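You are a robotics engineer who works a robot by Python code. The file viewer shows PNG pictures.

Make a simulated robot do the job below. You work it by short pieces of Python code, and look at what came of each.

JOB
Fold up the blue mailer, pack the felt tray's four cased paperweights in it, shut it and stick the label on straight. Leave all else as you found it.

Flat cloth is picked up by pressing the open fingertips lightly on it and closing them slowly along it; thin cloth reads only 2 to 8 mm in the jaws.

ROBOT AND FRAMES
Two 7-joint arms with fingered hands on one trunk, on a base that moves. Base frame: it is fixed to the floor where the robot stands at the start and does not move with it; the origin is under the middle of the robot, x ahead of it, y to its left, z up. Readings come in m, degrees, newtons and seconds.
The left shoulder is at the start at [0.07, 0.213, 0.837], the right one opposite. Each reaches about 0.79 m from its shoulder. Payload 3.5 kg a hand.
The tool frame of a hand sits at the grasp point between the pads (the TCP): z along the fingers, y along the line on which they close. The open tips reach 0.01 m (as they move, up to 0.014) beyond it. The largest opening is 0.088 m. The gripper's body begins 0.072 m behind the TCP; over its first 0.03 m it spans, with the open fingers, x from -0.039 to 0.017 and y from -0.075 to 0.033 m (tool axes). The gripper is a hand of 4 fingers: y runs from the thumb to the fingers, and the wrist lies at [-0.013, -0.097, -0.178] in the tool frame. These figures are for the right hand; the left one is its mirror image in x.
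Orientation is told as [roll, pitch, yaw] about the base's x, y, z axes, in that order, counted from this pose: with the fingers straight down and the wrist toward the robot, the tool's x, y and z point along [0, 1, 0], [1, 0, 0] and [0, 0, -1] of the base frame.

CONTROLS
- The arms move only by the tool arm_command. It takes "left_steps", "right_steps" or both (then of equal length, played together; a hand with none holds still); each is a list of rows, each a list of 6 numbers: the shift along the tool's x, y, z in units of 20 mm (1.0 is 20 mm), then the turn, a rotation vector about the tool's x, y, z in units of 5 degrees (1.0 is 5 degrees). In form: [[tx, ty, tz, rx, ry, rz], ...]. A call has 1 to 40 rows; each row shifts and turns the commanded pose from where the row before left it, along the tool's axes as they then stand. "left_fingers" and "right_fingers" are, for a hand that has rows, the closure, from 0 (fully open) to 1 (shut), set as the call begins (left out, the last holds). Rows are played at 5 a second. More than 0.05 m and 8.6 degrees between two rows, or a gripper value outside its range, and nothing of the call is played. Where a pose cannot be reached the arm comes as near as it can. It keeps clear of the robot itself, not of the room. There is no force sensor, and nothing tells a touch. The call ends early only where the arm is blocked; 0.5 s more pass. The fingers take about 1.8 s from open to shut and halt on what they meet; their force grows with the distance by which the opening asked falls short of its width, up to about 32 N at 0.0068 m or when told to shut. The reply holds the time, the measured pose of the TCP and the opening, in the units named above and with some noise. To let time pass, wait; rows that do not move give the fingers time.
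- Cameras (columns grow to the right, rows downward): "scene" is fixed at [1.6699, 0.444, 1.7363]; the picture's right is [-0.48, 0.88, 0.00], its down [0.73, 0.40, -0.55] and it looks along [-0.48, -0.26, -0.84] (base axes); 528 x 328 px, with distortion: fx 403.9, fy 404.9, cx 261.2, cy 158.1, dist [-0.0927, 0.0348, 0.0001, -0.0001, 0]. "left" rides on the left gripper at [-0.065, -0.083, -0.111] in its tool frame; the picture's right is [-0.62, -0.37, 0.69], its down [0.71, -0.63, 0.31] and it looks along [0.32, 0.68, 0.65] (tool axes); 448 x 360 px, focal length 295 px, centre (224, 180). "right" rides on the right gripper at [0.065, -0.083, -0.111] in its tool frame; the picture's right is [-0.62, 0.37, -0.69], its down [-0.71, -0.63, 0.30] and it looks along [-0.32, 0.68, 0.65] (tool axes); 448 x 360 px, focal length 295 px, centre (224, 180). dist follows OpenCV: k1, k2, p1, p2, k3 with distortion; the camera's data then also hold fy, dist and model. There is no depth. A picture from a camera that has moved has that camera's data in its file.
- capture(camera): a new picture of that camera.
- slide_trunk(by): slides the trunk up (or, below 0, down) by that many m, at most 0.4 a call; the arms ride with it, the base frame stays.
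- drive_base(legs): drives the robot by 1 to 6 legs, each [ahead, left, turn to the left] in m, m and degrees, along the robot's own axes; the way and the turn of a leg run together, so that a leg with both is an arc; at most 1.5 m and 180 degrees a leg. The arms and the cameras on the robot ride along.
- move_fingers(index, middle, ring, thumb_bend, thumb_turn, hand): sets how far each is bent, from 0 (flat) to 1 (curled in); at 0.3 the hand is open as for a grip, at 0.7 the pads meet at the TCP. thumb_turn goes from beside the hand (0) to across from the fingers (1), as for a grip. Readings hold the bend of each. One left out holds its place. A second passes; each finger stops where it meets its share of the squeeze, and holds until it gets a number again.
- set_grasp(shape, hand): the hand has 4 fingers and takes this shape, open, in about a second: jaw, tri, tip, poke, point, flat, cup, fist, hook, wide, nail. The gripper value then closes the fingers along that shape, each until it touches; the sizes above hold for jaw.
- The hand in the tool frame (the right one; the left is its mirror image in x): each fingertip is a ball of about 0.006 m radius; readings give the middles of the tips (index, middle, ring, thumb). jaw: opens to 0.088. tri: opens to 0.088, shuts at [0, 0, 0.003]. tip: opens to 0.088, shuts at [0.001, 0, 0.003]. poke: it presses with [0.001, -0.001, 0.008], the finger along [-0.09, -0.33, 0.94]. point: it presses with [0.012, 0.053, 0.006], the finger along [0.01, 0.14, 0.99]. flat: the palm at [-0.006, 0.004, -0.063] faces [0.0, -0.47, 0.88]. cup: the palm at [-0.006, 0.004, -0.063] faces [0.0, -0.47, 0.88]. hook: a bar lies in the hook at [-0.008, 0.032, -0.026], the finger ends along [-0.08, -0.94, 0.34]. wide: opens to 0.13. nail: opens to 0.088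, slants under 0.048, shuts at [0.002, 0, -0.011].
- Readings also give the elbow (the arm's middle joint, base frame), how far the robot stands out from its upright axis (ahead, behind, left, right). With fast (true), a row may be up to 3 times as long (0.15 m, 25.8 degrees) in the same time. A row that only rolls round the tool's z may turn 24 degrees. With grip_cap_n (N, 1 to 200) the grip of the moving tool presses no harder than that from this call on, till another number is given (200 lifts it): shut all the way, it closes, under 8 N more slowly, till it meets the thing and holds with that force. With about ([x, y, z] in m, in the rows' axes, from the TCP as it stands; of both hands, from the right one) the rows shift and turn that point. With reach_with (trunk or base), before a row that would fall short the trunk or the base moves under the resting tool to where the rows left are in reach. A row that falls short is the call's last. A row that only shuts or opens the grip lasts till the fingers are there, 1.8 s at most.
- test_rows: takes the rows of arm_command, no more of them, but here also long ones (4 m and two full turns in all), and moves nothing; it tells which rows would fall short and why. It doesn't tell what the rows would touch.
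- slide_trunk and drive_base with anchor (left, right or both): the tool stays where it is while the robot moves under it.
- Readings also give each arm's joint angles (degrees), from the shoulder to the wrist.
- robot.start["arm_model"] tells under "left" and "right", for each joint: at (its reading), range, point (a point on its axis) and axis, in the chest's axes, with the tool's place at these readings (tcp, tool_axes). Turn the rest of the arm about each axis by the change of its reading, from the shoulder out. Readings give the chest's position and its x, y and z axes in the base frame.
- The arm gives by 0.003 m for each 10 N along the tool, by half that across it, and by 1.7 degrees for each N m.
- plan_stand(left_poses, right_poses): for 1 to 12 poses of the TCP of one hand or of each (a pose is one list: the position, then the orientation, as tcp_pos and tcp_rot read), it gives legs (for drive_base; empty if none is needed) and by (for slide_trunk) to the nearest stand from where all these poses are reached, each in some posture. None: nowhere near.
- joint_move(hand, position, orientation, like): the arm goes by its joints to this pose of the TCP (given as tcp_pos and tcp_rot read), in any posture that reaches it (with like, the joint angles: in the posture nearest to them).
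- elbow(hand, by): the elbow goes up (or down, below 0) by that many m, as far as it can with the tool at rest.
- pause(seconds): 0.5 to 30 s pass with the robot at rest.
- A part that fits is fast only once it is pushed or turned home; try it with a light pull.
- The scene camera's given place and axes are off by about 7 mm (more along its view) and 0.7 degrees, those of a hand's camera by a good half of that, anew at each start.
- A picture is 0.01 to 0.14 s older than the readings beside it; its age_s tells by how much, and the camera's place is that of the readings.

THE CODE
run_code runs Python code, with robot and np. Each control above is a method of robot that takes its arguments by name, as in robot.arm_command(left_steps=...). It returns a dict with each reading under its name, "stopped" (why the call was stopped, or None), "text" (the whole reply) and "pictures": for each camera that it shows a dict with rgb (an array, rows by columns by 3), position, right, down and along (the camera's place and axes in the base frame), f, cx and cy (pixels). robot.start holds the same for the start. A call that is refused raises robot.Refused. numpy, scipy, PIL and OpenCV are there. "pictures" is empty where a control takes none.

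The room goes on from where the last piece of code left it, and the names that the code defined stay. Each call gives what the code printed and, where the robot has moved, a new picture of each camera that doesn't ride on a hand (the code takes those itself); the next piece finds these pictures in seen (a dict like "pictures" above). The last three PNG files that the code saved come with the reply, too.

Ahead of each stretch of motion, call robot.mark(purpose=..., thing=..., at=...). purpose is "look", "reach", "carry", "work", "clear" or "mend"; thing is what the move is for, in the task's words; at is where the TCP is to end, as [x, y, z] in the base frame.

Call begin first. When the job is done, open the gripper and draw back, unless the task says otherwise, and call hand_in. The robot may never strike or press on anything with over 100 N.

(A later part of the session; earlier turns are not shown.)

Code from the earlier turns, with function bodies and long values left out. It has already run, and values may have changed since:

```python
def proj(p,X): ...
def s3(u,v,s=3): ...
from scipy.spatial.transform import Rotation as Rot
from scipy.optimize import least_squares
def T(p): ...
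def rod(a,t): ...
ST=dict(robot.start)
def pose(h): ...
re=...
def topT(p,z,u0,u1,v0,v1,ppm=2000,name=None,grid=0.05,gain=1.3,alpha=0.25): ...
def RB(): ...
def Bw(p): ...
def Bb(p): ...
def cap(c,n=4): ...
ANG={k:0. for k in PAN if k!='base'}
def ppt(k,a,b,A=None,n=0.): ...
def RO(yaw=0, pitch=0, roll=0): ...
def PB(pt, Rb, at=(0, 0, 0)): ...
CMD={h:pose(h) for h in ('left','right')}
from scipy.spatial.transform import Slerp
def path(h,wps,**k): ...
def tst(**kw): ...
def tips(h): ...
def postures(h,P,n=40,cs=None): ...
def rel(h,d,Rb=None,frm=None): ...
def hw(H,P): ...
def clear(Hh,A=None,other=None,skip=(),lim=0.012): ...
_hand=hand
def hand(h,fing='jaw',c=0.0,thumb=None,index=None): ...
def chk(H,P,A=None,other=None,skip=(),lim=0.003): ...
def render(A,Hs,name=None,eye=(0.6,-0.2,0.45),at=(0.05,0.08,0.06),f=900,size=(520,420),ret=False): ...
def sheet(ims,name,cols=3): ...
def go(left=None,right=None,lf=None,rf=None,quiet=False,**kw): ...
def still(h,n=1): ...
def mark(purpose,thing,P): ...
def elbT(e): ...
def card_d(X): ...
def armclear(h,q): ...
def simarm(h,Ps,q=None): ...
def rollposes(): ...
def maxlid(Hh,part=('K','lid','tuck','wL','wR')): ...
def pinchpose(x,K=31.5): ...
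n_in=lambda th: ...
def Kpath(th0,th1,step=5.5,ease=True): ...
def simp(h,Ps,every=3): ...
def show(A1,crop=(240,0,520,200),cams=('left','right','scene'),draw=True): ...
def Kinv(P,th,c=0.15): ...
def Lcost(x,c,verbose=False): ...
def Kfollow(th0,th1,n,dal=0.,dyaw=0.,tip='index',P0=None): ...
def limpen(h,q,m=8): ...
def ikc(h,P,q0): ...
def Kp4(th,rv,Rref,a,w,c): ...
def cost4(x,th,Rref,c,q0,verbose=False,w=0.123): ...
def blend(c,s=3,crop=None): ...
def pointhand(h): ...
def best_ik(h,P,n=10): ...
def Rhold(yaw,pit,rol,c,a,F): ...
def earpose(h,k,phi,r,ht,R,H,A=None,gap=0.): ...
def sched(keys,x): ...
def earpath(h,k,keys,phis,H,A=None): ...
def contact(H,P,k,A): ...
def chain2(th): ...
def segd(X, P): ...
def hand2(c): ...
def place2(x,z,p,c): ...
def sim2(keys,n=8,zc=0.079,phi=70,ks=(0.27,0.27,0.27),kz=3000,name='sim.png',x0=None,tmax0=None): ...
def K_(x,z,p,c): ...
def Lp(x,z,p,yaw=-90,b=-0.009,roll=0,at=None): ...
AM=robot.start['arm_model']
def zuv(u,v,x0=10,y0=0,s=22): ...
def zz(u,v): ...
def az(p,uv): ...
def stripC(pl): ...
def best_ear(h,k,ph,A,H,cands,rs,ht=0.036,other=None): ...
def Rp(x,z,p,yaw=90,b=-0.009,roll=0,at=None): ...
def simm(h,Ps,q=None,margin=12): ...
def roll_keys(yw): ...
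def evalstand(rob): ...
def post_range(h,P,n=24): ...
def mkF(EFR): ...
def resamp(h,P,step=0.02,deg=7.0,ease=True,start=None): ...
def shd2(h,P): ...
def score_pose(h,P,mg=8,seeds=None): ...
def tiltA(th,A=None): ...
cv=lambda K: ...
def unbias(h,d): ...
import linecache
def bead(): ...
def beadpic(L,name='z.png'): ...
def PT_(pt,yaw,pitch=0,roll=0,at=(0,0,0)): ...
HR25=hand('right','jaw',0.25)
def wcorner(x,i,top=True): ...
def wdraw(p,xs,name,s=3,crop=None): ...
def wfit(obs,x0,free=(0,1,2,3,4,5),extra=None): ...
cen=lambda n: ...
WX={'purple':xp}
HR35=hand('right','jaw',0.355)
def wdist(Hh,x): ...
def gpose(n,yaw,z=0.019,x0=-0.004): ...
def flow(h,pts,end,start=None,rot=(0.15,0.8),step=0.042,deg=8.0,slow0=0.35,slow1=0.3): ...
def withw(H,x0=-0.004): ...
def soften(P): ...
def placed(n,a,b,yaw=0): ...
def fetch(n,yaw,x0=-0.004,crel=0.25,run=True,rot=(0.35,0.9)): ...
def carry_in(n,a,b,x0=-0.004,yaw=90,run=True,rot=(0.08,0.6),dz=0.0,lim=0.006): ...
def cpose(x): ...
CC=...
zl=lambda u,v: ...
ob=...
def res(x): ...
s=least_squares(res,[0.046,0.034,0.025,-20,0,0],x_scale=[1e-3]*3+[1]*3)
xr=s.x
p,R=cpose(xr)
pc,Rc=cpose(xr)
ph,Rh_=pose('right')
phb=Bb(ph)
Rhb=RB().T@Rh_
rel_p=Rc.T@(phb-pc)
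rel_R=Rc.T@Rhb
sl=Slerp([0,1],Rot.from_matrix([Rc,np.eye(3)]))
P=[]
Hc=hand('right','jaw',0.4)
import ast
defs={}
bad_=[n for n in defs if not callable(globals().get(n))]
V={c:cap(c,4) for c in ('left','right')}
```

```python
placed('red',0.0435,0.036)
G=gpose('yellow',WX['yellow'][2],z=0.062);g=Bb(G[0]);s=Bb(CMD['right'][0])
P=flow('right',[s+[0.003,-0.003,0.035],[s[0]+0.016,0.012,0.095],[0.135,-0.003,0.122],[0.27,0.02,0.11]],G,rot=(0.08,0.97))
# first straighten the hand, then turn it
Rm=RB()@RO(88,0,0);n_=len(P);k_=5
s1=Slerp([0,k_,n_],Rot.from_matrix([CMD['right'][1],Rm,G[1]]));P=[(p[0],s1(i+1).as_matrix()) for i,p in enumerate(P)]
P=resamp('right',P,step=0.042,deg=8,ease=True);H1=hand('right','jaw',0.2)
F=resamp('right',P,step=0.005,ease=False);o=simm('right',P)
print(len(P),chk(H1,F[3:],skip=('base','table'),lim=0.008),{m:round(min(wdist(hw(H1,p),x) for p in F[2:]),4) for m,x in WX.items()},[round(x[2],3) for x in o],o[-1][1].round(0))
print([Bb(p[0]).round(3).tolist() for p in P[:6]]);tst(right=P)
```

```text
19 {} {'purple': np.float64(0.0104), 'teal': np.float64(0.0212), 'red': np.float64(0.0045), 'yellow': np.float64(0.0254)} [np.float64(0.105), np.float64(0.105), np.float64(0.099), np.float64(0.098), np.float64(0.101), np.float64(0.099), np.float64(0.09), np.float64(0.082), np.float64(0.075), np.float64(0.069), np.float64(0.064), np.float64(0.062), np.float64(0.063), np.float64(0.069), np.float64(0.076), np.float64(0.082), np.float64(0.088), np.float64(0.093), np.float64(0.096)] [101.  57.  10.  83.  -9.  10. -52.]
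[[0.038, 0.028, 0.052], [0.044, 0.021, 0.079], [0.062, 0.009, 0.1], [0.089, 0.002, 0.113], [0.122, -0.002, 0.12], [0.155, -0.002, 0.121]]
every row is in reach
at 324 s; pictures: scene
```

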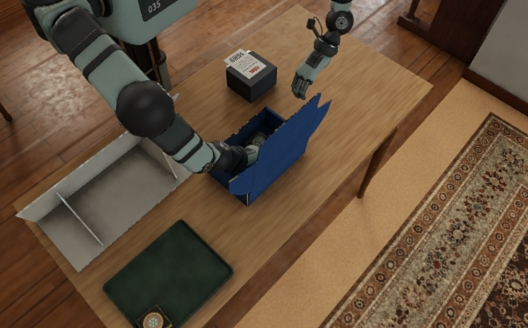

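```python
mark('clear','red paperweight in the blue mailer',P[3])
go(right=[rel('right',[0,0,0.002])]*2+P[:4],rf=0.19,quiet=True)
mark('reach','yellow paperweight',gpose('yellow',WX['yellow'][2]))
go(right=P[4:],rf=0.25);print(armclear('right',np.array(ST['right_joint angles'])))
V={c:cap(c,6) for c in ('left','right','scene')};wdraw(V['right'],WX.values(),'right.png');wdraw(V['left'],WX.values(),'left.png')
topT(V['scene'],0.013,0.86,1.18,0.33,0.62,ppm=3500,name='tray.png',grid=0.02,gain=2.0,alpha=0.15);0
```

```text
left tcp [-0.2044 -0.0148  0.1335] err mm [-0.1  1.2 -1.5] deg [0.  0.  0.2] gap 0.0427 bend [0.5, 0.5, 0.5, 0.51, 1.0] 
   tips [[-176.5, -19.6, 129.9], [-176.5, -5.5, 130.1], [-176.5, 8.5, 132.6], [-233.1, -15.7, 130.1]] q [113.7, 46.1, 21.0, 109.2, 7.0, -24.2, -124.6] elbow [-0.41 -0.14  0.55]
right tcp [0.4678 0.1347 0.0639] err mm [0.5 0.4 1.9] deg [-0.3  0.  -0.1] gap 0.0656 bend [0.4, 0.4, 0.4, 0.4, 0.99] 
   tips [[464.2, 173.8, 60.7], [478.5, 173.0, 60.2], [492.5, 174.1, 64.1], [466.1, 94.5, 61.4]] q [102.7, 56.4, 8.9, 83.6, -8.9, 10.3, -51.5] elbow [ 0.47 -0.11  0.5 ]
t 329.9 chest z 1.2709
(np.float64(0.09747466216276447), array([1.08357107, 0.2848894 , 0.502068  ]))
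at 330 s; pictures: scene, right.png, left.png, tray.png
```

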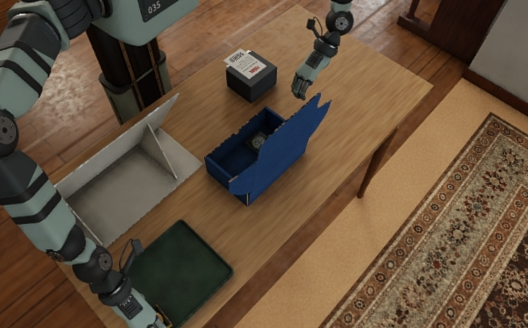

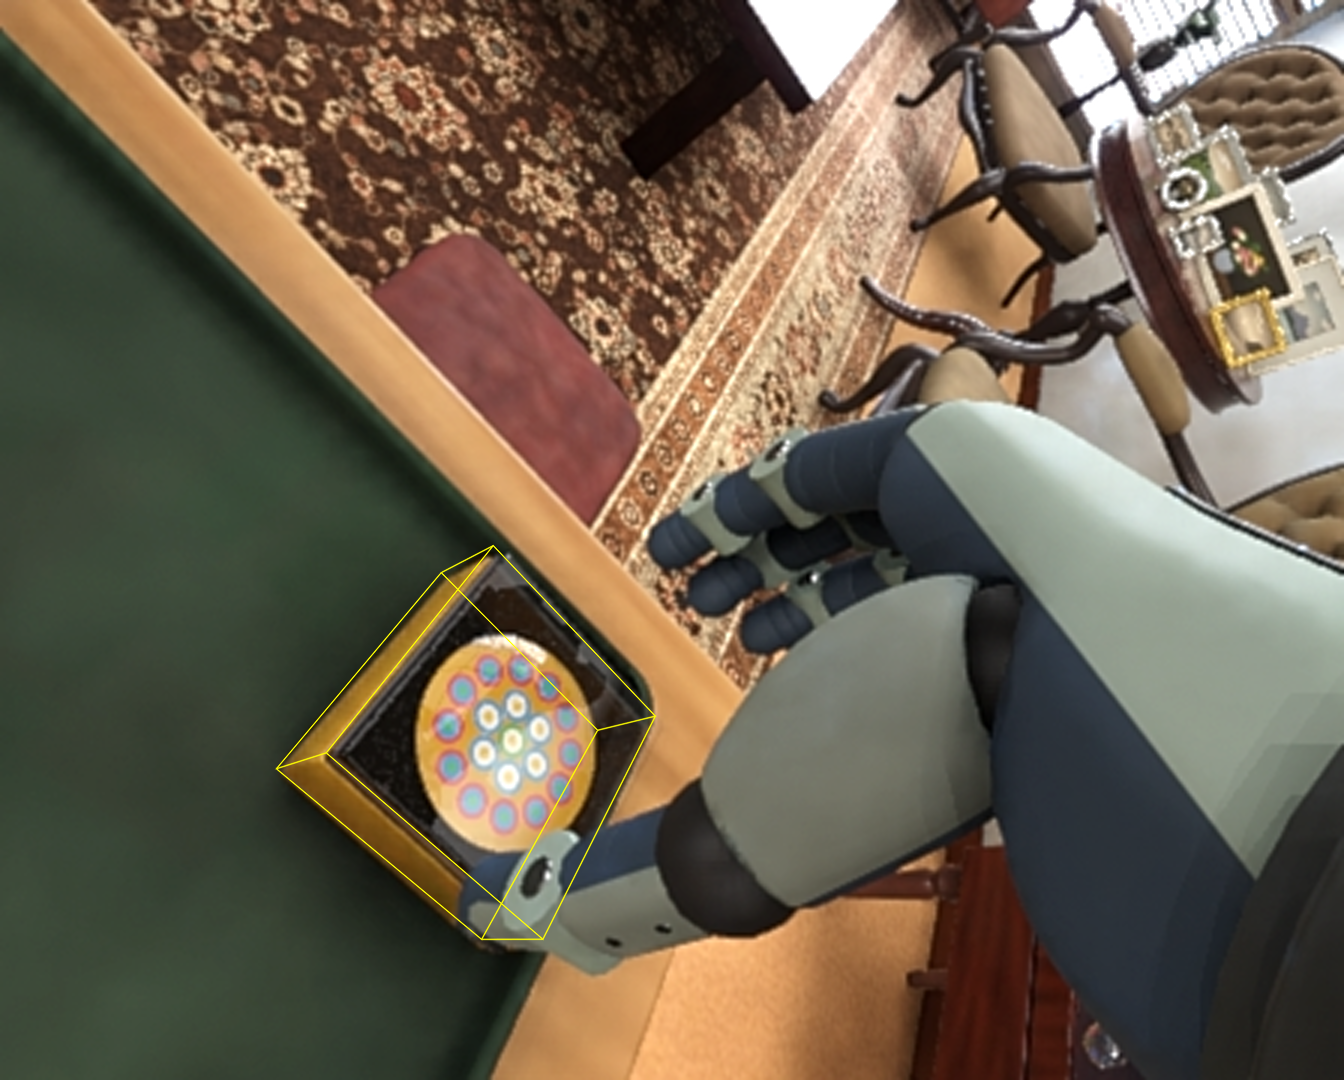

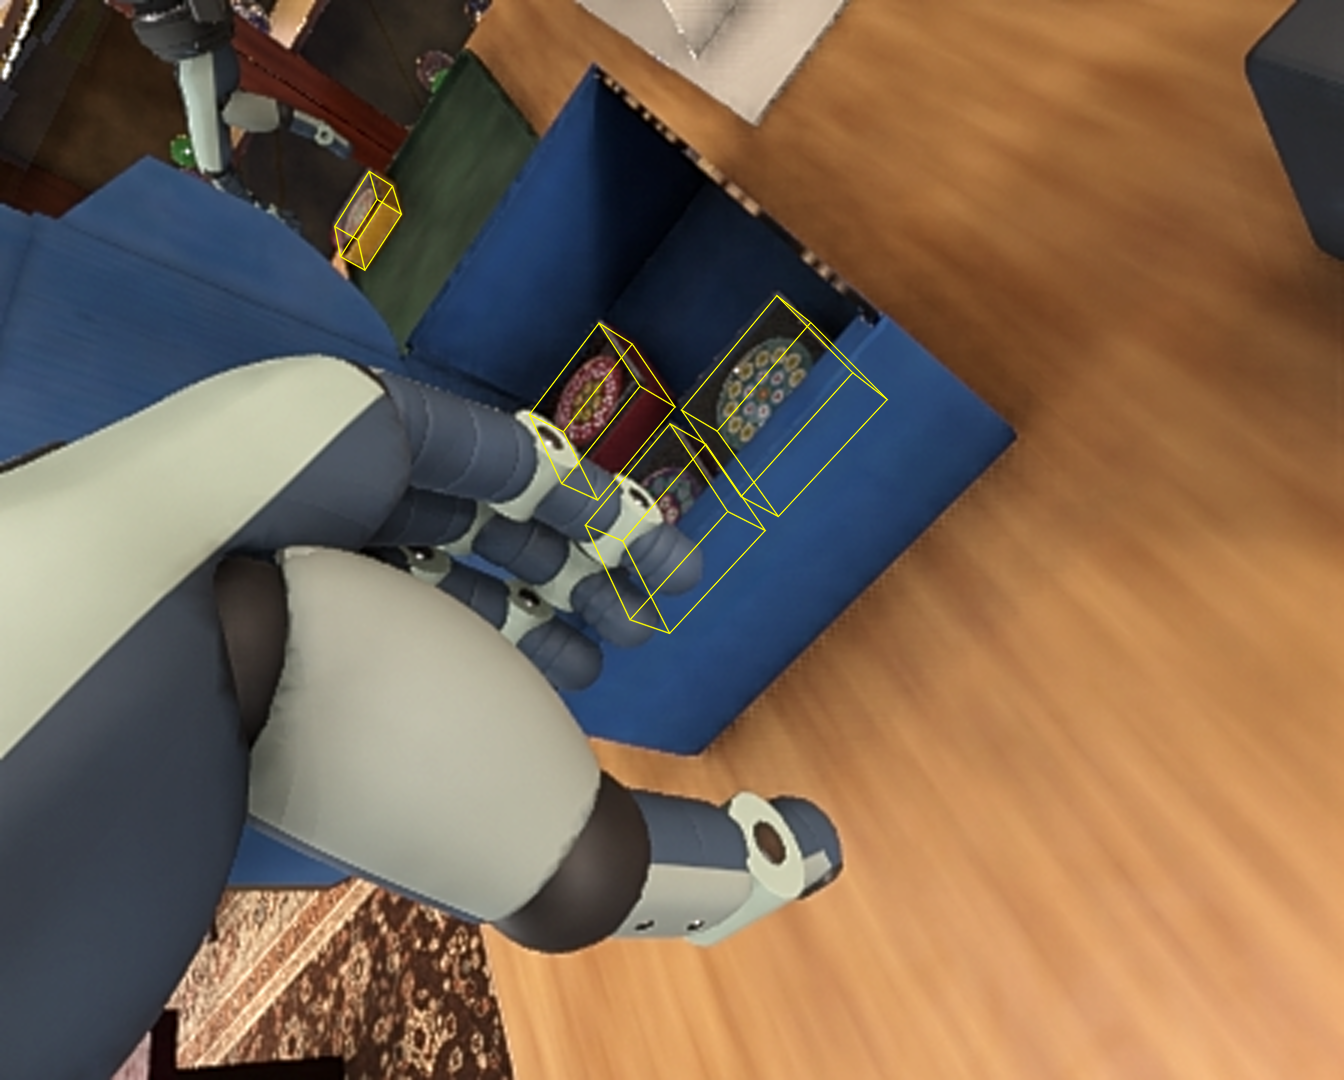

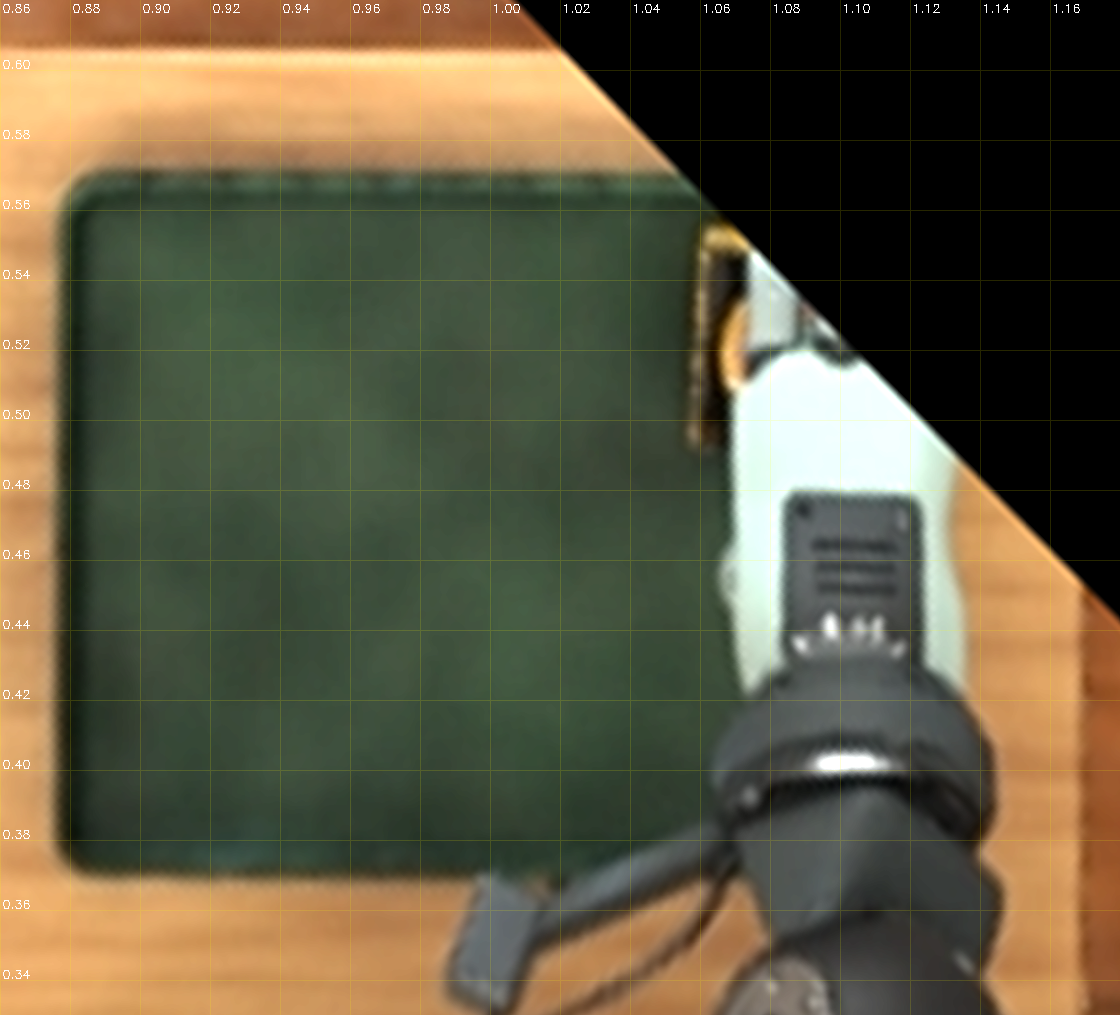

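```python
unbias('right',[0.3,0.3,1.5])
pr=V['right'];WX['yellow']=wfit([(pr,s3(497,552),1),(pr,s3(652,717),1),(pr,s3(329,755),1),(pr,s3(278,770),0)],WX['yellow'],free=(0,1,2))
y_=WX['yellow'];G=PT_([y_[0],y_[1]-0.0012,0.0215],y_[2],at=(-0.003,0,0))
P=soften(path('right',[G],n=3,ease=True))
print(round(min(wdist(hw(HR25,p),y_) for p in resamp('right',P,step=0.003)),4))
if tst(right=P):
    mark('reach','yellow paperweight',G)
    go(right=P)
    go(right=still('right',4),rf=1.0,grip_cap_n=20);print(ST['right_fingertips'])
    pr=cap('right',4);wdraw(pr,WX.values(),'right.png')
```

```text
[ 1.0864  0.5228 -2.6577  0.0567  0.0264  0.0049] [-0.6 -1.2  1.5  0.7 -0.3  0.1  0.   0.3]
0.0028
every row is in reach
left tcp [-0.206  -0.0166  0.1346] err mm [-1.7 -0.6 -0.4] deg [ 0.  -0.1  0.2] gap 0.0427 bend [0.5, 0.5, 0.5, 0.51, 1.0] 
   tips [[-178.0, -21.5, 131.0], [-178.1, -7.4, 131.2], [-178.1, 6.6, 133.7], [-234.7, -17.5, 131.1]] q [113.7, 46.1, 21.0, 109.1, 7.0, -24.2, -124.6] elbow [-0.41 -0.14  0.55]
right tcp [0.4697 0.1321 0.0239] err mm [ 0.6 -0.7  2.4] deg [ 0.3 -0.3 -0.2] gap 0.0652 bend [0.4, 0.4, 0.4, 0.4, 0.99] 
   tips [[466.4, 171.2, 21.1], [480.6, 170.4, 20.7], [494.6, 171.3, 24.6], [467.6, 91.9, 21.0]] q [90.5, 53.1, 13.1, 76.0, -13.7, 11.4, -48.3] elbow [ 0.46 -0.09  0.46]
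t 331.1 chest z 1.2712
left tcp [-0.2041 -0.0147  0.1348] err mm [ 0.2  1.3 -0.2] deg [ 0.  -0.1  0.2] gap 0.0427 bend [0.5, 0.5, 0.5, 0.51, 1.0] 
   tips [[-176.2, -19.5, 131.2], [-176.2, -5.4, 131.4], [-176.2, 8.6, 133.9], [-232.8, -15.6, 131.3]] q [113.7, 46.1, 21.0, 109.1, 7.0, -24.3, -124.6] elbow [-0.41 -0.14  0.55]
right tcp [0.4701 0.1328 0.0229] err mm [1.  0.  1.4] deg [-0.1 -0.2 -0. ] gap 0.0485 bend [0.46, 0.46, 0.47, 0.5, 0.99] 
   tips [[467.0, 164.8, 20.3], [480.9, 164.5, 20.2], [494.4, 163.8, 22.8], [467.5, 99.4, 19.9]] q [90.5, 53.1, 13.0, 76.0, -13.5, 11.3, -48.3] elbow [ 0.45 -0.09  0.47]
t 332.6 chest z 1.2715
[[0.0046, 0.0318, 0.0025], [-0.0093, 0.0322, 0.0027], [-0.0228, 0.0321, 0.0001], [0.001, -0.0335, 0.0031]]
at 333 s; pictures: scene, right.png
```

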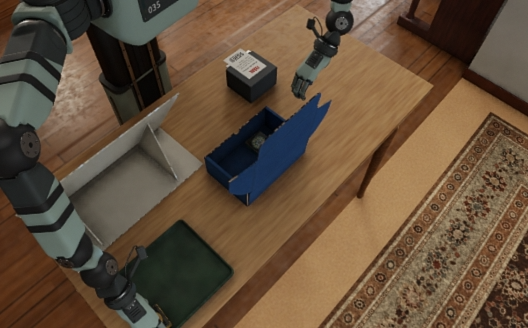

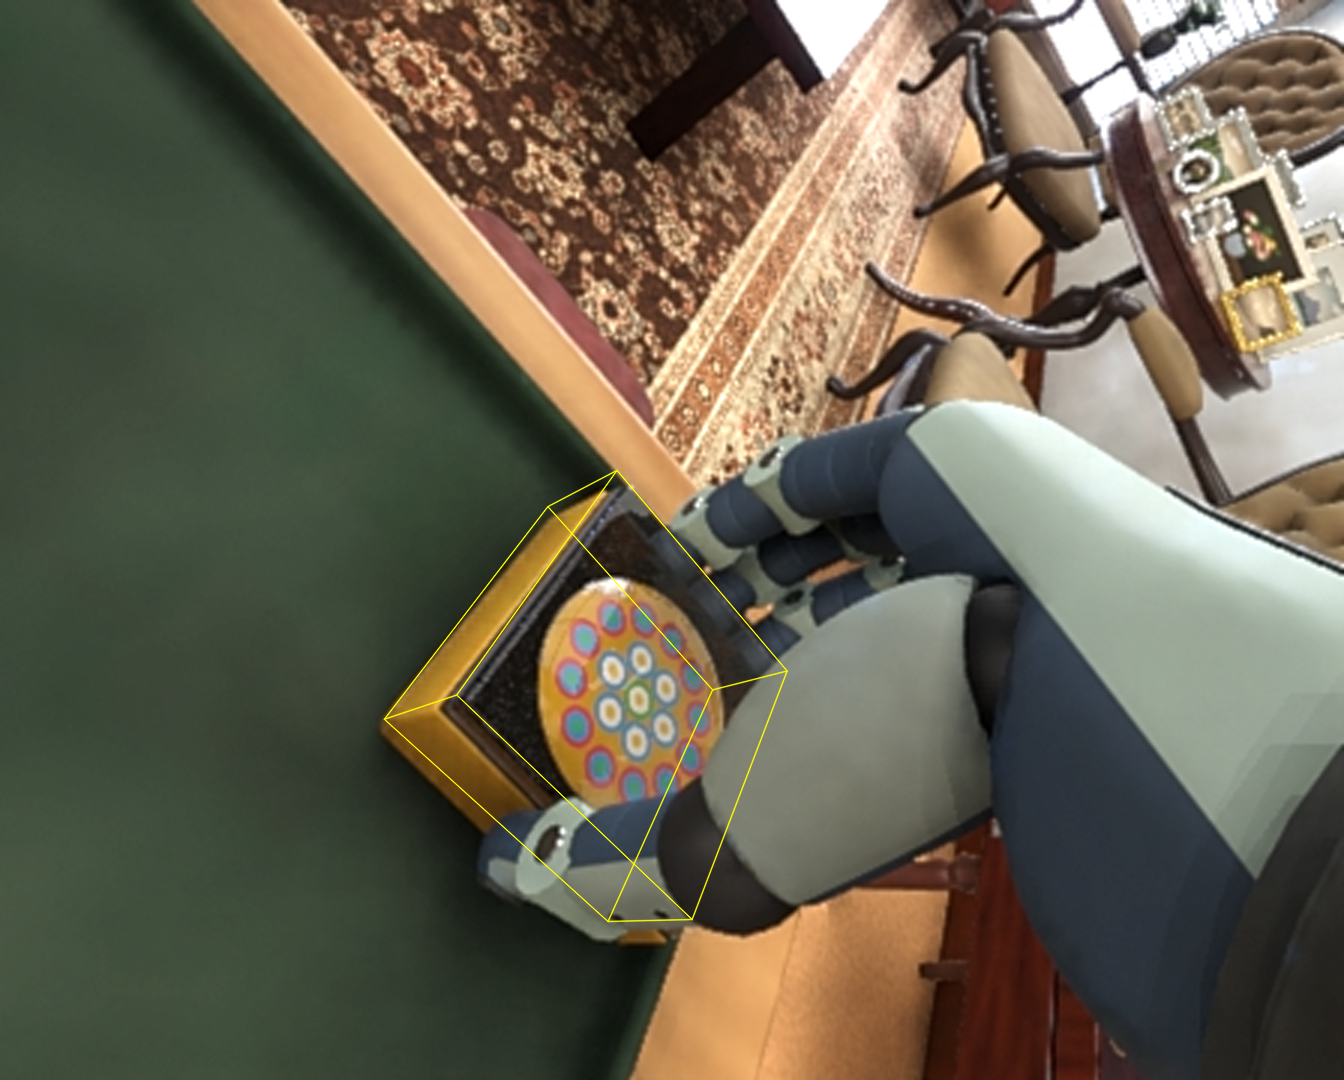

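```python
E_=PB([0.044,-0.029,0.019],RO(90,0,0),at=(-0.003,0,0));e=Bb(E_[0]);s=Bb(CMD['right'][0])
P=soften(flow('right',[s+[-0.010,-0.007,0.04],[0.27,0.02,0.11],[0.135,e[1]+0.003,0.124],[e[0]+0.012,e[1],0.098],[e[0]+0.001,e[1],0.05]],E_,rot=(0.06,0.76)))
F=resamp('right',P,step=0.005,ease=False);Hc=withw(HR35,-0.003)
print(len(P),chk(Hc,F,skip=('base','table'),lim=0.008),{m:round(min(wdist(hw(Hc,p),x) for p in F),4) for m,x in WX.items() if m!='yellow'},round(min(x[2] for x in simm('right',P)),3),[Bb(p[0]).round(3).tolist() for p in P[-4:]])
if tst(right=P):
    mark('carry','yellow paperweight',E_)
    go(right=P[:-3]);print(ST['right_fingertips'])
    pr=cap('right',4);t=T(pose('right')[0]+pose('right')[1]@[-0.003,0,0]);z_=Bb(pose('right')[0])[2]
    wdraw(pr,[WX[m] for m in ('purple','teal','red')]+[np.array([t[0],t[1],0,0.0567,z_+0.0035,z_-0.018])],'right.png')
```

```text
20 {} {'purple': np.float64(0.0203), 'teal': np.float64(0.0153), 'red': np.float64(0.0082)} 0.066 [[0.046, -0.032, 0.059], [0.044, -0.032, 0.035], [0.044, -0.032, 0.024], [0.044, -0.032, 0.019]]
every row is in reach
left tcp [-0.205  -0.0154  0.1333] err mm [-0.7  0.6 -1.7] deg [ 0.  -0.1  0.2] gap 0.0427 bend [0.5, 0.5, 0.5, 0.51, 1.0] 
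   tips [[-177.0, -20.2, 129.7], [-177.1, -6.1, 129.9], [-177.0, 7.9, 132.4], [-233.7, -16.3, 129.8]] q [113.1, 46.0, 21.1, 108.9, 6.7, -24.0, -124.8] elbow [-0.41 -0.14  0.55]
right tcp [ 0.0474 -0.0314  0.0582] err mm [ 1.7  0.6 -0.9] deg [-0.4 -0.3 -0.2] gap 0.0484 bend [0.46, 0.46, 0.47, 0.5, 1.0] 
   tips [[15.6, -36.0, 55.6], [15.3, -22.1, 55.3], [15.4, -8.5, 57.8], [80.4, -31.2, 55.4]] q [95.8, 14.1, 21.5, 109.2, -13.9, 8.4, -98.5] elbow [ 0.28 -0.    0.5 ]
t 337.1 chest z 1.2747
[[0.0046, 0.0318, 0.0025], [-0.0093, 0.0322, 0.0027], [-0.0228, 0.0321, 0.0001], [-0.0004, -0.0329, 0.003]]
at 337 s; pictures: scene, right.png
```

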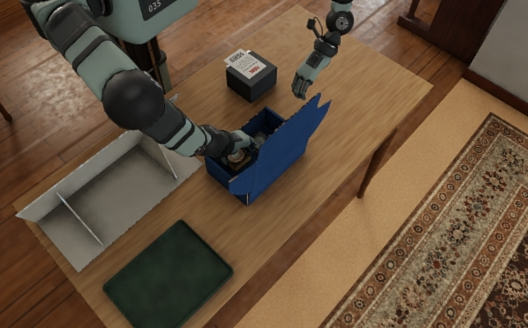

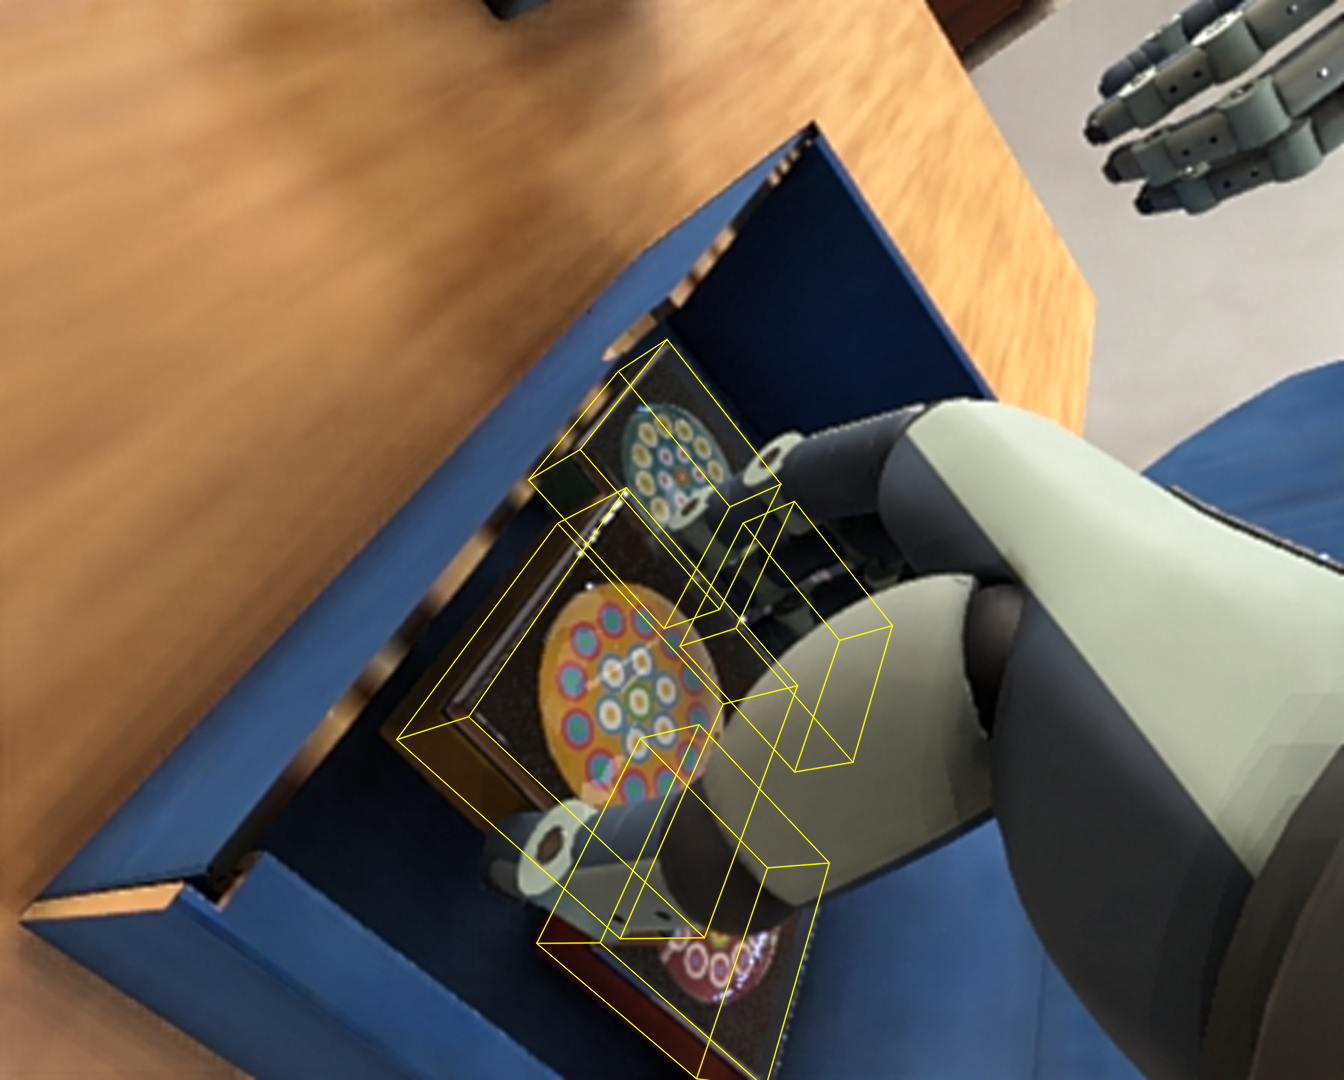

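```python
P3=[rel('right',[-0.001,0.0005,0.0005],frm=p) for p in P[-3:]]
go(right=P3);placed('yellow',0.044,-0.029)
V={c:cap(c,4) for c in ('left','right','scene')};wdraw(V['left'],WX.values(),'left.png')
for k_ in ('tip','tri','poke','point','hook','flat'):
    try:
        H_=_hand('right',k_,0.0);print(k_,'ok')
    except Exception as e_: print(k_,'no',str(e_)[:50])
```

```text
left tcp [-0.205  -0.0157  0.1334] err mm [-0.7  0.3 -1.6] deg [ 0.  -0.1  0.2] gap 0.0427 bend [0.5, 0.5, 0.5, 0.51, 1.0] 
   tips [[-177.1, -20.5, 129.8], [-177.1, -6.4, 130.0], [-177.1, 7.6, 132.5], [-233.7, -16.6, 129.9]] q [113.6, 46.1, 21.0, 109.2, 6.9, -24.2, -124.7] elbow [-0.41 -0.14  0.55]
right tcp [ 0.044  -0.0322  0.0207] err mm [ 1.  -0.7  1.2] deg [-0.3 -0.1 -0.1] gap 0.0484 bend [0.46, 0.46, 0.47, 0.5, 1.0] 
   tips [[12.2, -36.8, 18.2], [11.8, -22.9, 17.9], [11.9, -7.5, 20.7], [76.1, -30.7, 18.0]] q [89.1, 13.0, 22.1, 102.3, -14.8, 7.6, -100.1] elbow [ 0.27 -0.    0.46]
t 338.2 chest z 1.2726
tip ok
tri ok
poke ok
point ok
hook ok
flat ok
at 338 s; pictures: scene, left.png
```

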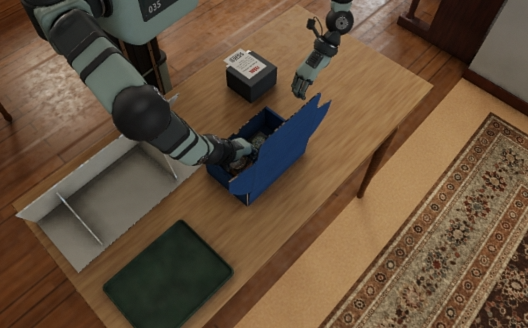

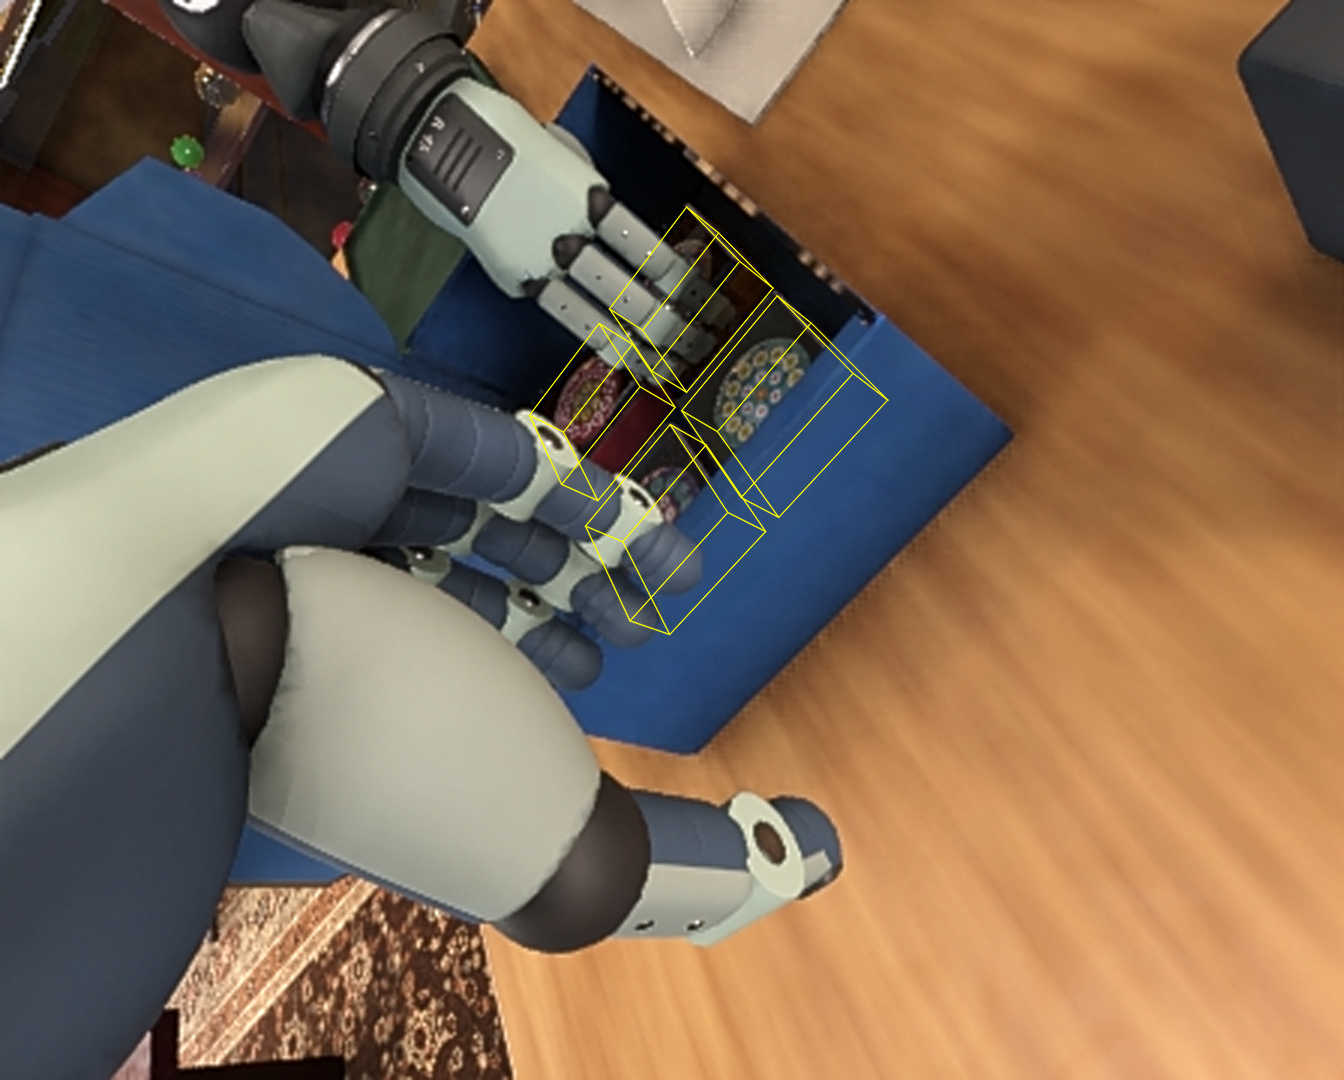

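```python
def lidA(al,psi=None,phi=None,K=None):
    K=ANG['K'] if K is None else K;A={'K':K,'lid':180-al-K}
    if psi is not None: A['tuck']=psi
    if phi is not None: A['wL']=A['wR']=phi
    return A
def tpt(r,A,a=0,n=0): return ppt('tuck',a,0.3005+r,{**ANG,**A},n)
rg=np.array(AM['left']['range']);print(rg.tolist())
for yw in (0,-15):
  for psi,p in ((0,0),(20,25),(45,45),(70,62),(88,72),(88,60)):
    A=lidA(95,psi);P=PB(tpt(0.052,A,-0.01),RO(yw,p,0),at=(0,0,0.003));print(yw,psi,p,Bb(P[0]).round(3),round(shd2('left',P),3),best_ik('left',P,n=8))
print('closing')
for yw in (0,-25):
  for pt,p in (((-0.02,-0.055,0.19),10),((-0.02,-0.03,0.15),23),((-0.02,-0.045,0.11),45),((-0.02,-0.09,0.09),10)):
    P=PB(pt,RO(yw,p,0));print(yw,pt,p,round(shd2('left',P),3),best_ik('left',P,n=8))
print('wings')
for pt,yw in (((0.19,0.095,0.15),110),((0.15,0.04,0.15),100),((0.118,0.02,0.15),88),((0.118,-0.03,0.11),88),((0.118,-0.03,0.085),88)):
    Pr_=PB(pt,RO(yw,43,0));Pl_=PB([-pt[0],pt[1],pt[2]],RO(-yw,43,0));o=postures('right',Pr_,n=12)
    print(pt,yw,'R',round(shd2('right',Pr_),3),best_ik('right',Pr_,n=8),[round(armclear('right',q)[0],3) for _,q in o],'L',round(shd2('left',Pl_),3),best_ik('left',Pl_,n=8))
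```

```text
[[-66.0, 170.0], [-23.0, 147.0], [-147.0, 147.0], [2.0, 144.0], [-84.0, 84.0], [-115.0, 115.0], [-172.0, 172.0]]
0 0 0 [-0.01   0.098  0.28 ] 0.368 (12, array([140., -11.,  37., 113.,  31.,   8.,  20.]), array([-0.13, -0.12,  0.7 ]))
0 20 25 [-0.01   0.079  0.278] 0.307 (16, array([  77.,   24.,   72.,  128.,  -41.,   98., -115.]), array([-0.3 , -0.07,  0.42]))
0 45 45 [-0.01   0.058  0.267] 0.302 None
0 70 62 [-0.01   0.044  0.248] 0.34 None
0 88 72 [-0.01   0.039  0.232] 0.379 None
0 88 60 [-0.01   0.039  0.233] 0.344 None
-15 0 0 [-0.01   0.098  0.28 ] 0.364 (19, array([138.,  -4.,  35., 115.,  22.,  12.,  -0.]), array([-0.17, -0.11,  0.7 ]))
-15 20 25 [-0.01   0.079  0.278] 0.295 (14, array([104.,  18.,  68., 130.,  66.,  62.,  -2.]), array([-0.27, -0.05,  0.55]))
-15 45 45 [-0.011  0.058  0.267] 0.286 (12, array([ 85.,  19.,  67., 132.,  69., 102.,  -5.]), array([-0.28, -0.05,  0.46]))
-15 70 62 [-0.011  0.044  0.248] 0.324 None
-15 88 72 [-0.011  0.039  0.232] 0.365 (3, array([  10.,   28.,  101.,  112.,  -62.,   -8., -169.]), array([-0.3 , -0.28,  0.22]))
-15 88 60 [-0.011  0.039  0.233] 0.328 None
closing
0 (-0.02, -0.055, 0.19) 10 0.256 (4, array([ 86.,  10.,  39., 140., -54., 108., -92.]), array([-0.24, -0.04,  0.45]))
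0 (-0.02, -0.03, 0.15) 23 0.299 (15, array([-22.,  -1., 127., 129., -61.,  31., 144.]), array([-0.15, -0.42,  0.21]))
0 (-0.02, -0.045, 0.11) 45 0.371 None
0 (-0.02, -0.09, 0.09) 10 0.309 (16, array([-32.,  -3., 131., 126., -59.,  34., 143.]), array([-0.14, -0.46,  0.23]))
-25 (-0.02, -0.055, 0.19) 10 0.24 None
-25 (-0.02, -0.03, 0.15) 23 0.283 (7, array([  31.,   40.,   80.,  133.,  -59.,   51., -165.]), array([-0.36, -0.22,  0.28]))
-25 (-0.02, -0.045, 0.11) 45 0.352 (12, array([  21.,   38.,   72.,  114.,  -70.,   11., -160.]), array([-0.35, -0.26,  0.26]))
-25 (-0.02, -0.09, 0.09) 10 0.294 (10, array([ 78.,   2.,  45., 129.,  74.,  84.,  16.]), array([-0.2 , -0.04,  0.41]))
wings
(0.19, 0.095, 0.15) 110 R 0.558 (23, array([ 61.,  38.,  69.,  42., -38., -92., -96.]), array([ 0.38, -0.07,  0.36])) [np.float64(0.04), np.float64(0.061), np.float64(0.076), np.float64(0.103), np.float64(0.103), np.float64(0.092), np.float64(0.111)] L 0.602 None
(0.15, 0.04, 0.15) 100 R 0.481 (45, array([  69.,   55.,   65.,   83.,   -6.,  -62., -127.]), array([ 0.45, -0.1 ,  0.41])) [np.float64(0.057), np.float64(0.082), np.float64(0.116), np.float64(0.116), np.float64(0.1), np.float64(0.108)] L 0.523 (34, array([ 69.,  39.,  51.,  59., -50., -75., -91.]), array([-0.37, -0.12,  0.39]))
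(0.118, 0.02, 0.15) 88 R 0.43 (46, array([  67.,   59.,   61.,   98.,  -17.,  -41., -124.]), array([ 0.47, -0.12,  0.41])) [np.float64(0.013), np.float64(0.023), np.float64(0.057), np.float64(0.081), np.float64(0.091), np.float64(0.101)] L 0.469 (54, array([  73.,   51.,   56.,   86.,  -20.,  -54., -118.]), array([-0.41, -0.16,  0.42]))
(0.118, -0.03, 0.11) 88 R 0.424 (41, array([  60.,   59.,   59.,   99.,  -20.,  -40., -131.]), array([ 0.47, -0.13,  0.39])) [np.float64(-0.043), np.float64(-0.027), np.float64(0.016), np.float64(0.042), np.float64(0.063), np.float64(0.052)] L 0.459 (47, array([  67.,   53.,   52.,   89.,  -22.,  -51., -125.]), array([-0.42, -0.17,  0.4 ]))
(0.118, -0.03, 0.085) 88 R 0.443 (37, array([  50.,   58.,   70.,   94.,  -15.,  -42., -135.]), array([ 0.46, -0.14,  0.37])) [np.float64(-0.043), np.float64(-0.031), np.float64(0.0), np.float64(0.035), np.float64(0.057), np.float64(0.045)] L 0.477 (47, array([  66.,   47.,   44.,   81.,  -37.,  -51., -117.]), array([-0.4 , -0.16,  0.38]))
at 338 s; pictures: none, as the robot has not moved
```

```python
print('phase0')
for rho in (-90,-70,-55):
  out=[]
  for psi,p in ((0,-5),(20,25),(45,50),(70,70),(92,88)):
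    A=lidA(95,psi);P=PB(tpt(0.048,A,-0.082),RO(0,p,rho),at=(0,0,0.003));out.append(P)
    print(rho,psi,p,Bb(P[0]).round(3),round(shd2('left',P),3),best_ik('left',P,n=8),clear(hw(hand('left','jaw',0.97),P),A,skip=('tuck',),lim=0.008))
print('closing')
for rho in (-40,-55,-70):
  for pt,p in (((-0.02,-0.055,0.19),10),((-0.02,-0.03,0.15),23),((-0.02,-0.045,0.11),45),((-0.02,-0.06,0.09),20)):
    P=PB(pt,RO(0,p,rho));print(rho,pt,p,round(shd2('left',P),3),best_ik('left',P,n=8))
print(RO(90,43,0).round(2));print((rod([1,0,0],np.radians(28))@RO(100,43,0)).round(2))
```

```text
phase0
-90 0 -5 [-0.085  0.098  0.273] 0.406 (40, array([ 65.,  58.,  73., 104., -26., -14., -19.]), array([-0.43, -0.19,  0.41])) {}
-90 20 25 [-0.085  0.081  0.271] 0.434 (36, array([ 54.,  51.,  75.,  93., -48., -28., -40.]), array([-0.41, -0.18,  0.37])) {}
-90 45 50 [-0.085  0.063  0.262] 0.469 (40, array([ 31.,  45., 107.,  84., -37., -53., -65.]), array([-0.38, -0.22,  0.3 ])) {}
-90 70 70 [-0.085  0.05   0.245] 0.502 (30, array([ 31.,  34., 107.,  67., -54., -71., -65.]), array([-0.34, -0.2 ,  0.28])) {}
-90 92 88 [-0.085  0.046  0.228] 0.534 (21, array([ 29.,  24., 122.,  53., -49., -94., -77.]), array([-0.29, -0.19,  0.26])) {'palm-wL': 7.6}
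-70 0 -5 [-0.085  0.098  0.274] 0.378 (32, array([ 95.,  57.,  49., 112., -16.,  -3., -20.]), array([-0.43, -0.17,  0.49])) {}
-70 20 25 [-0.085  0.081  0.272] 0.378 (34, array([ 79.,  56.,  49., 110., -45.,  -6., -53.]), array([-0.43, -0.17,  0.44])) {}
-70 45 50 [-0.085  0.062  0.262] 0.406 (31, array([ 23.,  54., 116., 104., -24., -30., -88.]), array([-0.41, -0.26,  0.32])) {}
-70 70 70 [-0.085  0.049  0.246] 0.445 (39, array([ 25.,  47., 108.,  91., -40., -48., -96.]), array([-0.39, -0.24,  0.3 ])) {}
-70 92 88 [-0.085  0.045  0.228] 0.488 (27, array([ 25.,  36., 107.,  72., -57., -67., -94.]), array([-0.35, -0.22,  0.27])) {}
-55 0 -5 [-0.084  0.098  0.275] 0.362 (29, array([ 54.,  58., 118., 115.,  34.,   8., -35.]), array([-0.43, -0.2 ,  0.4 ])) {}
-55 20 25 [-0.084  0.08   0.273] 0.338 (24, array([ 94.,  55.,  37., 120., -41.,  12., -61.]), array([-0.43, -0.16,  0.48])) {}
-55 45 50 [-0.084  0.061  0.263] 0.36 (28, array([ 61.,  57.,  59., 114., -56.,  -6., -91.]), array([-0.43, -0.19,  0.39])) {}
-55 70 70 [-0.084  0.048  0.246] 0.405 (32, array([  16.,   50.,  115.,  103.,  -36.,  -34., -113.]), array([-0.4 , -0.28,  0.3 ])) {}
-55 92 88 [-0.084  0.044  0.228] 0.457 (33, array([  18.,   40.,  111.,   85.,  -51.,  -54., -114.]), array([-0.36, -0.26,  0.27])) {}
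closing
-40 (-0.02, -0.055, 0.19) 10 0.252 (4, array([ 70.,  45.,  39., 140., -57.,  46., -96.]), array([-0.39, -0.14,  0.39]))
-40 (-0.02, -0.03, 0.15) 23 0.31 (16, array([  56.,   41.,   44.,  126.,  -68.,   31., -107.]), array([-0.38, -0.16,  0.34]))
-40 (-0.02, -0.045, 0.11) 45 0.384 (35, array([  -5.,   40.,  111.,  109.,  -38.,  -11., -133.]), array([-0.35, -0.35,  0.25]))
-40 (-0.02, -0.06, 0.09) 20 0.346 (25, array([  -8.,   44.,  120.,  119.,  -23.,   15., -121.]), array([-0.37, -0.36,  0.26]))
-55 (-0.02, -0.055, 0.19) 10 0.282 (10, array([ 67.,  50.,  39., 134., -52.,  24., -81.]), array([-0.41, -0.17,  0.39]))
-55 (-0.02, -0.03, 0.15) 23 0.344 (25, array([ 25.,  53.,  88., 119., -35.,   7., -96.]), array([-0.41, -0.26,  0.31]))
-55 (-0.02, -0.045, 0.11) 45 0.416 (34, array([  -1.,   42.,  113.,  101.,  -30.,  -25., -118.]), array([-0.36, -0.34,  0.26]))
-55 (-0.02, -0.06, 0.09) 20 0.38 (25, array([ 42.,  43.,  51., 108., -59.,   7., -87.]), array([-0.38, -0.2 ,  0.31]))
-70 (-0.02, -0.055, 0.19) 10 0.321 (20, array([ 66.,  47.,  35., 124., -59.,   7., -68.]), array([-0.4 , -0.16,  0.38]))
-70 (-0.02, -0.03, 0.15) 23 0.387 (36, array([ 39.,  49.,  67., 107., -48.,  -9., -77.]), array([-0.4 , -0.22,  0.32]))
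-70 (-0.02, -0.045, 0.11) 45 0.455 (37, array([   5.,   40.,  110.,   89.,  -29.,  -41., -103.]), array([-0.35, -0.31,  0.25]))
-70 (-0.02, -0.06, 0.09) 20 0.423 (34, array([  2.,  45., 113., 100., -19., -22., -91.]), array([-0.38, -0.33,  0.27]))
[[-0.   -0.73 -0.68]
 [-1.    0.    0.  ]
 [ 0.    0.68 -0.73]]
[[ 0.17 -0.72 -0.67]
 [-0.87 -0.43  0.24]
 [-0.46  0.54 -0.7 ]]
at 338 s; pictures: none, as the robot has not moved
```

```python
HL5=hand('left','jaw',0.5);HL9=hand('left','jaw',0.97);RHO=-68
def tpose(al,psi,lead,r=0.047,a=-0.078): return PB(tpt(r,lidA(al,psi),a),RO(0,90-(al-psi)+lead,RHO),at=(0,0,0.003))
unbias('left',[-0.5,0.5,-0.7])
T0=tpose(95.2,0,0);t0_=Bb(T0[0]);zt=RB().T@T0[1][:,2]
PL=flow('left',[[-0.205,0.0,0.20],t0_-0.085*zt+[0,-0.03,-0.012],t0_-0.04*zt],T0,rot=(0.0,0.8),step=0.035)
RH_=hw(HR35,pose('right'))
print(len(PL),chk(HL5,resamp('left',PL,step=0.005,ease=False),other=RH_,lim=0.012))
SC=[(92,5,14),(90,15,15),(90,30,12),(91,45,8),(92,60,4),(93,75,0),(94,88,-4),(95,97,-8)]
TK_=[tpose(*s) for s in SC]
for s,p in zip(SC,TK_): print(s,Bb(p[0]).round(3),clear(hw(HL9,p),lidA(s[0],s[1]),other=RH_,lim=0.004))
PT2=resamp('left',TK_,step=0.012,deg=7,start=T0);print(len(PT2))
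tst(left=PL+PT2)
o=simm('left',PL+PT2);print([x[1].round(0).tolist() for x in o[::6]],o[-1][1].round(0))
sheet([render(lidA(s[0],s[1]),[hw(HL9,p),RH_],eye=(-0.35,-0.45,0.5),at=(-0.05,0.05,0.19),f=750) for s,p in (((95,0),T0),(SC[3],TK_[3]),(SC[-1],TK_[-1]))],'r.png')
```

```text
18 {}
(92, 5, 14) [-0.081  0.083  0.274] {'index-tuck': -2.0, 'middle-tuck': 1.1, 'ring-tuck': 3.9, 'thumb-tuck': -1.2}
(90, 15, 15) [-0.081  0.068  0.272] {'index-tuck': -2.1, 'middle-tuck': 1.2, 'thumb-tuck': -1.3}
(90, 30, 12) [-0.081  0.056  0.267] {'index-tuck': -1.9, 'middle-tuck': 0.8, 'ring-tuck': 3.2, 'thumb-tuck': -1.1}
(91, 45, 8) [-0.081  0.05   0.26 ] {'index-tuck': -1.6, 'middle-tuck': 0.2, 'ring-tuck': 1.8, 'thumb-tuck': -1.0}
(92, 60, 4) [-0.081  0.045  0.251] {'index-tuck': -1.3, 'middle-tuck': -0.4, 'ring-tuck': 0.4, 'thumb-tuck': -0.9}
(93, 75, 0) [-0.081  0.043  0.24 ] {'index-tuck': -1.1, 'middle-tuck': -1.1, 'ring-tuck': -1.1, 'thumb-tuck': -0.8}
(94, 88, -4) [-0.081  0.043  0.23 ] {'index-tuck': -0.9, 'middle-tuck': -1.8, 'ring-tuck': -2.6, 'thumb-tuck': -0.7}
(95, 97, -8) [-0.081  0.046  0.224] {'index-tuck': -0.7, 'middle-tuck': -2.5, 'ring-tuck': -4.1, 'thumb-tuck': -0.7}
16
every row is in reach
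[[115.0, 48.0, 22.0, 109.0, 8.0, -27.0, -121.0], [115.0, 63.0, 33.0, 104.0, 6.0, -40.0, -81.0], [107.0, 71.0, 45.0, 110.0, -3.0, -24.0, -36.0], [93.0, 57.0, 49.0, 113.0, -18.0, -0.0, -26.0], [75.0, 56.0, 49.0, 111.0, -51.0, -7.0, -64.0], [46.0, 45.0, 69.0, 87.0, -72.0, -35.0, -84.0]] [ 32.  36.  91.  71. -72. -55. -85.]
at 338 s; pictures: scene, r.png
```

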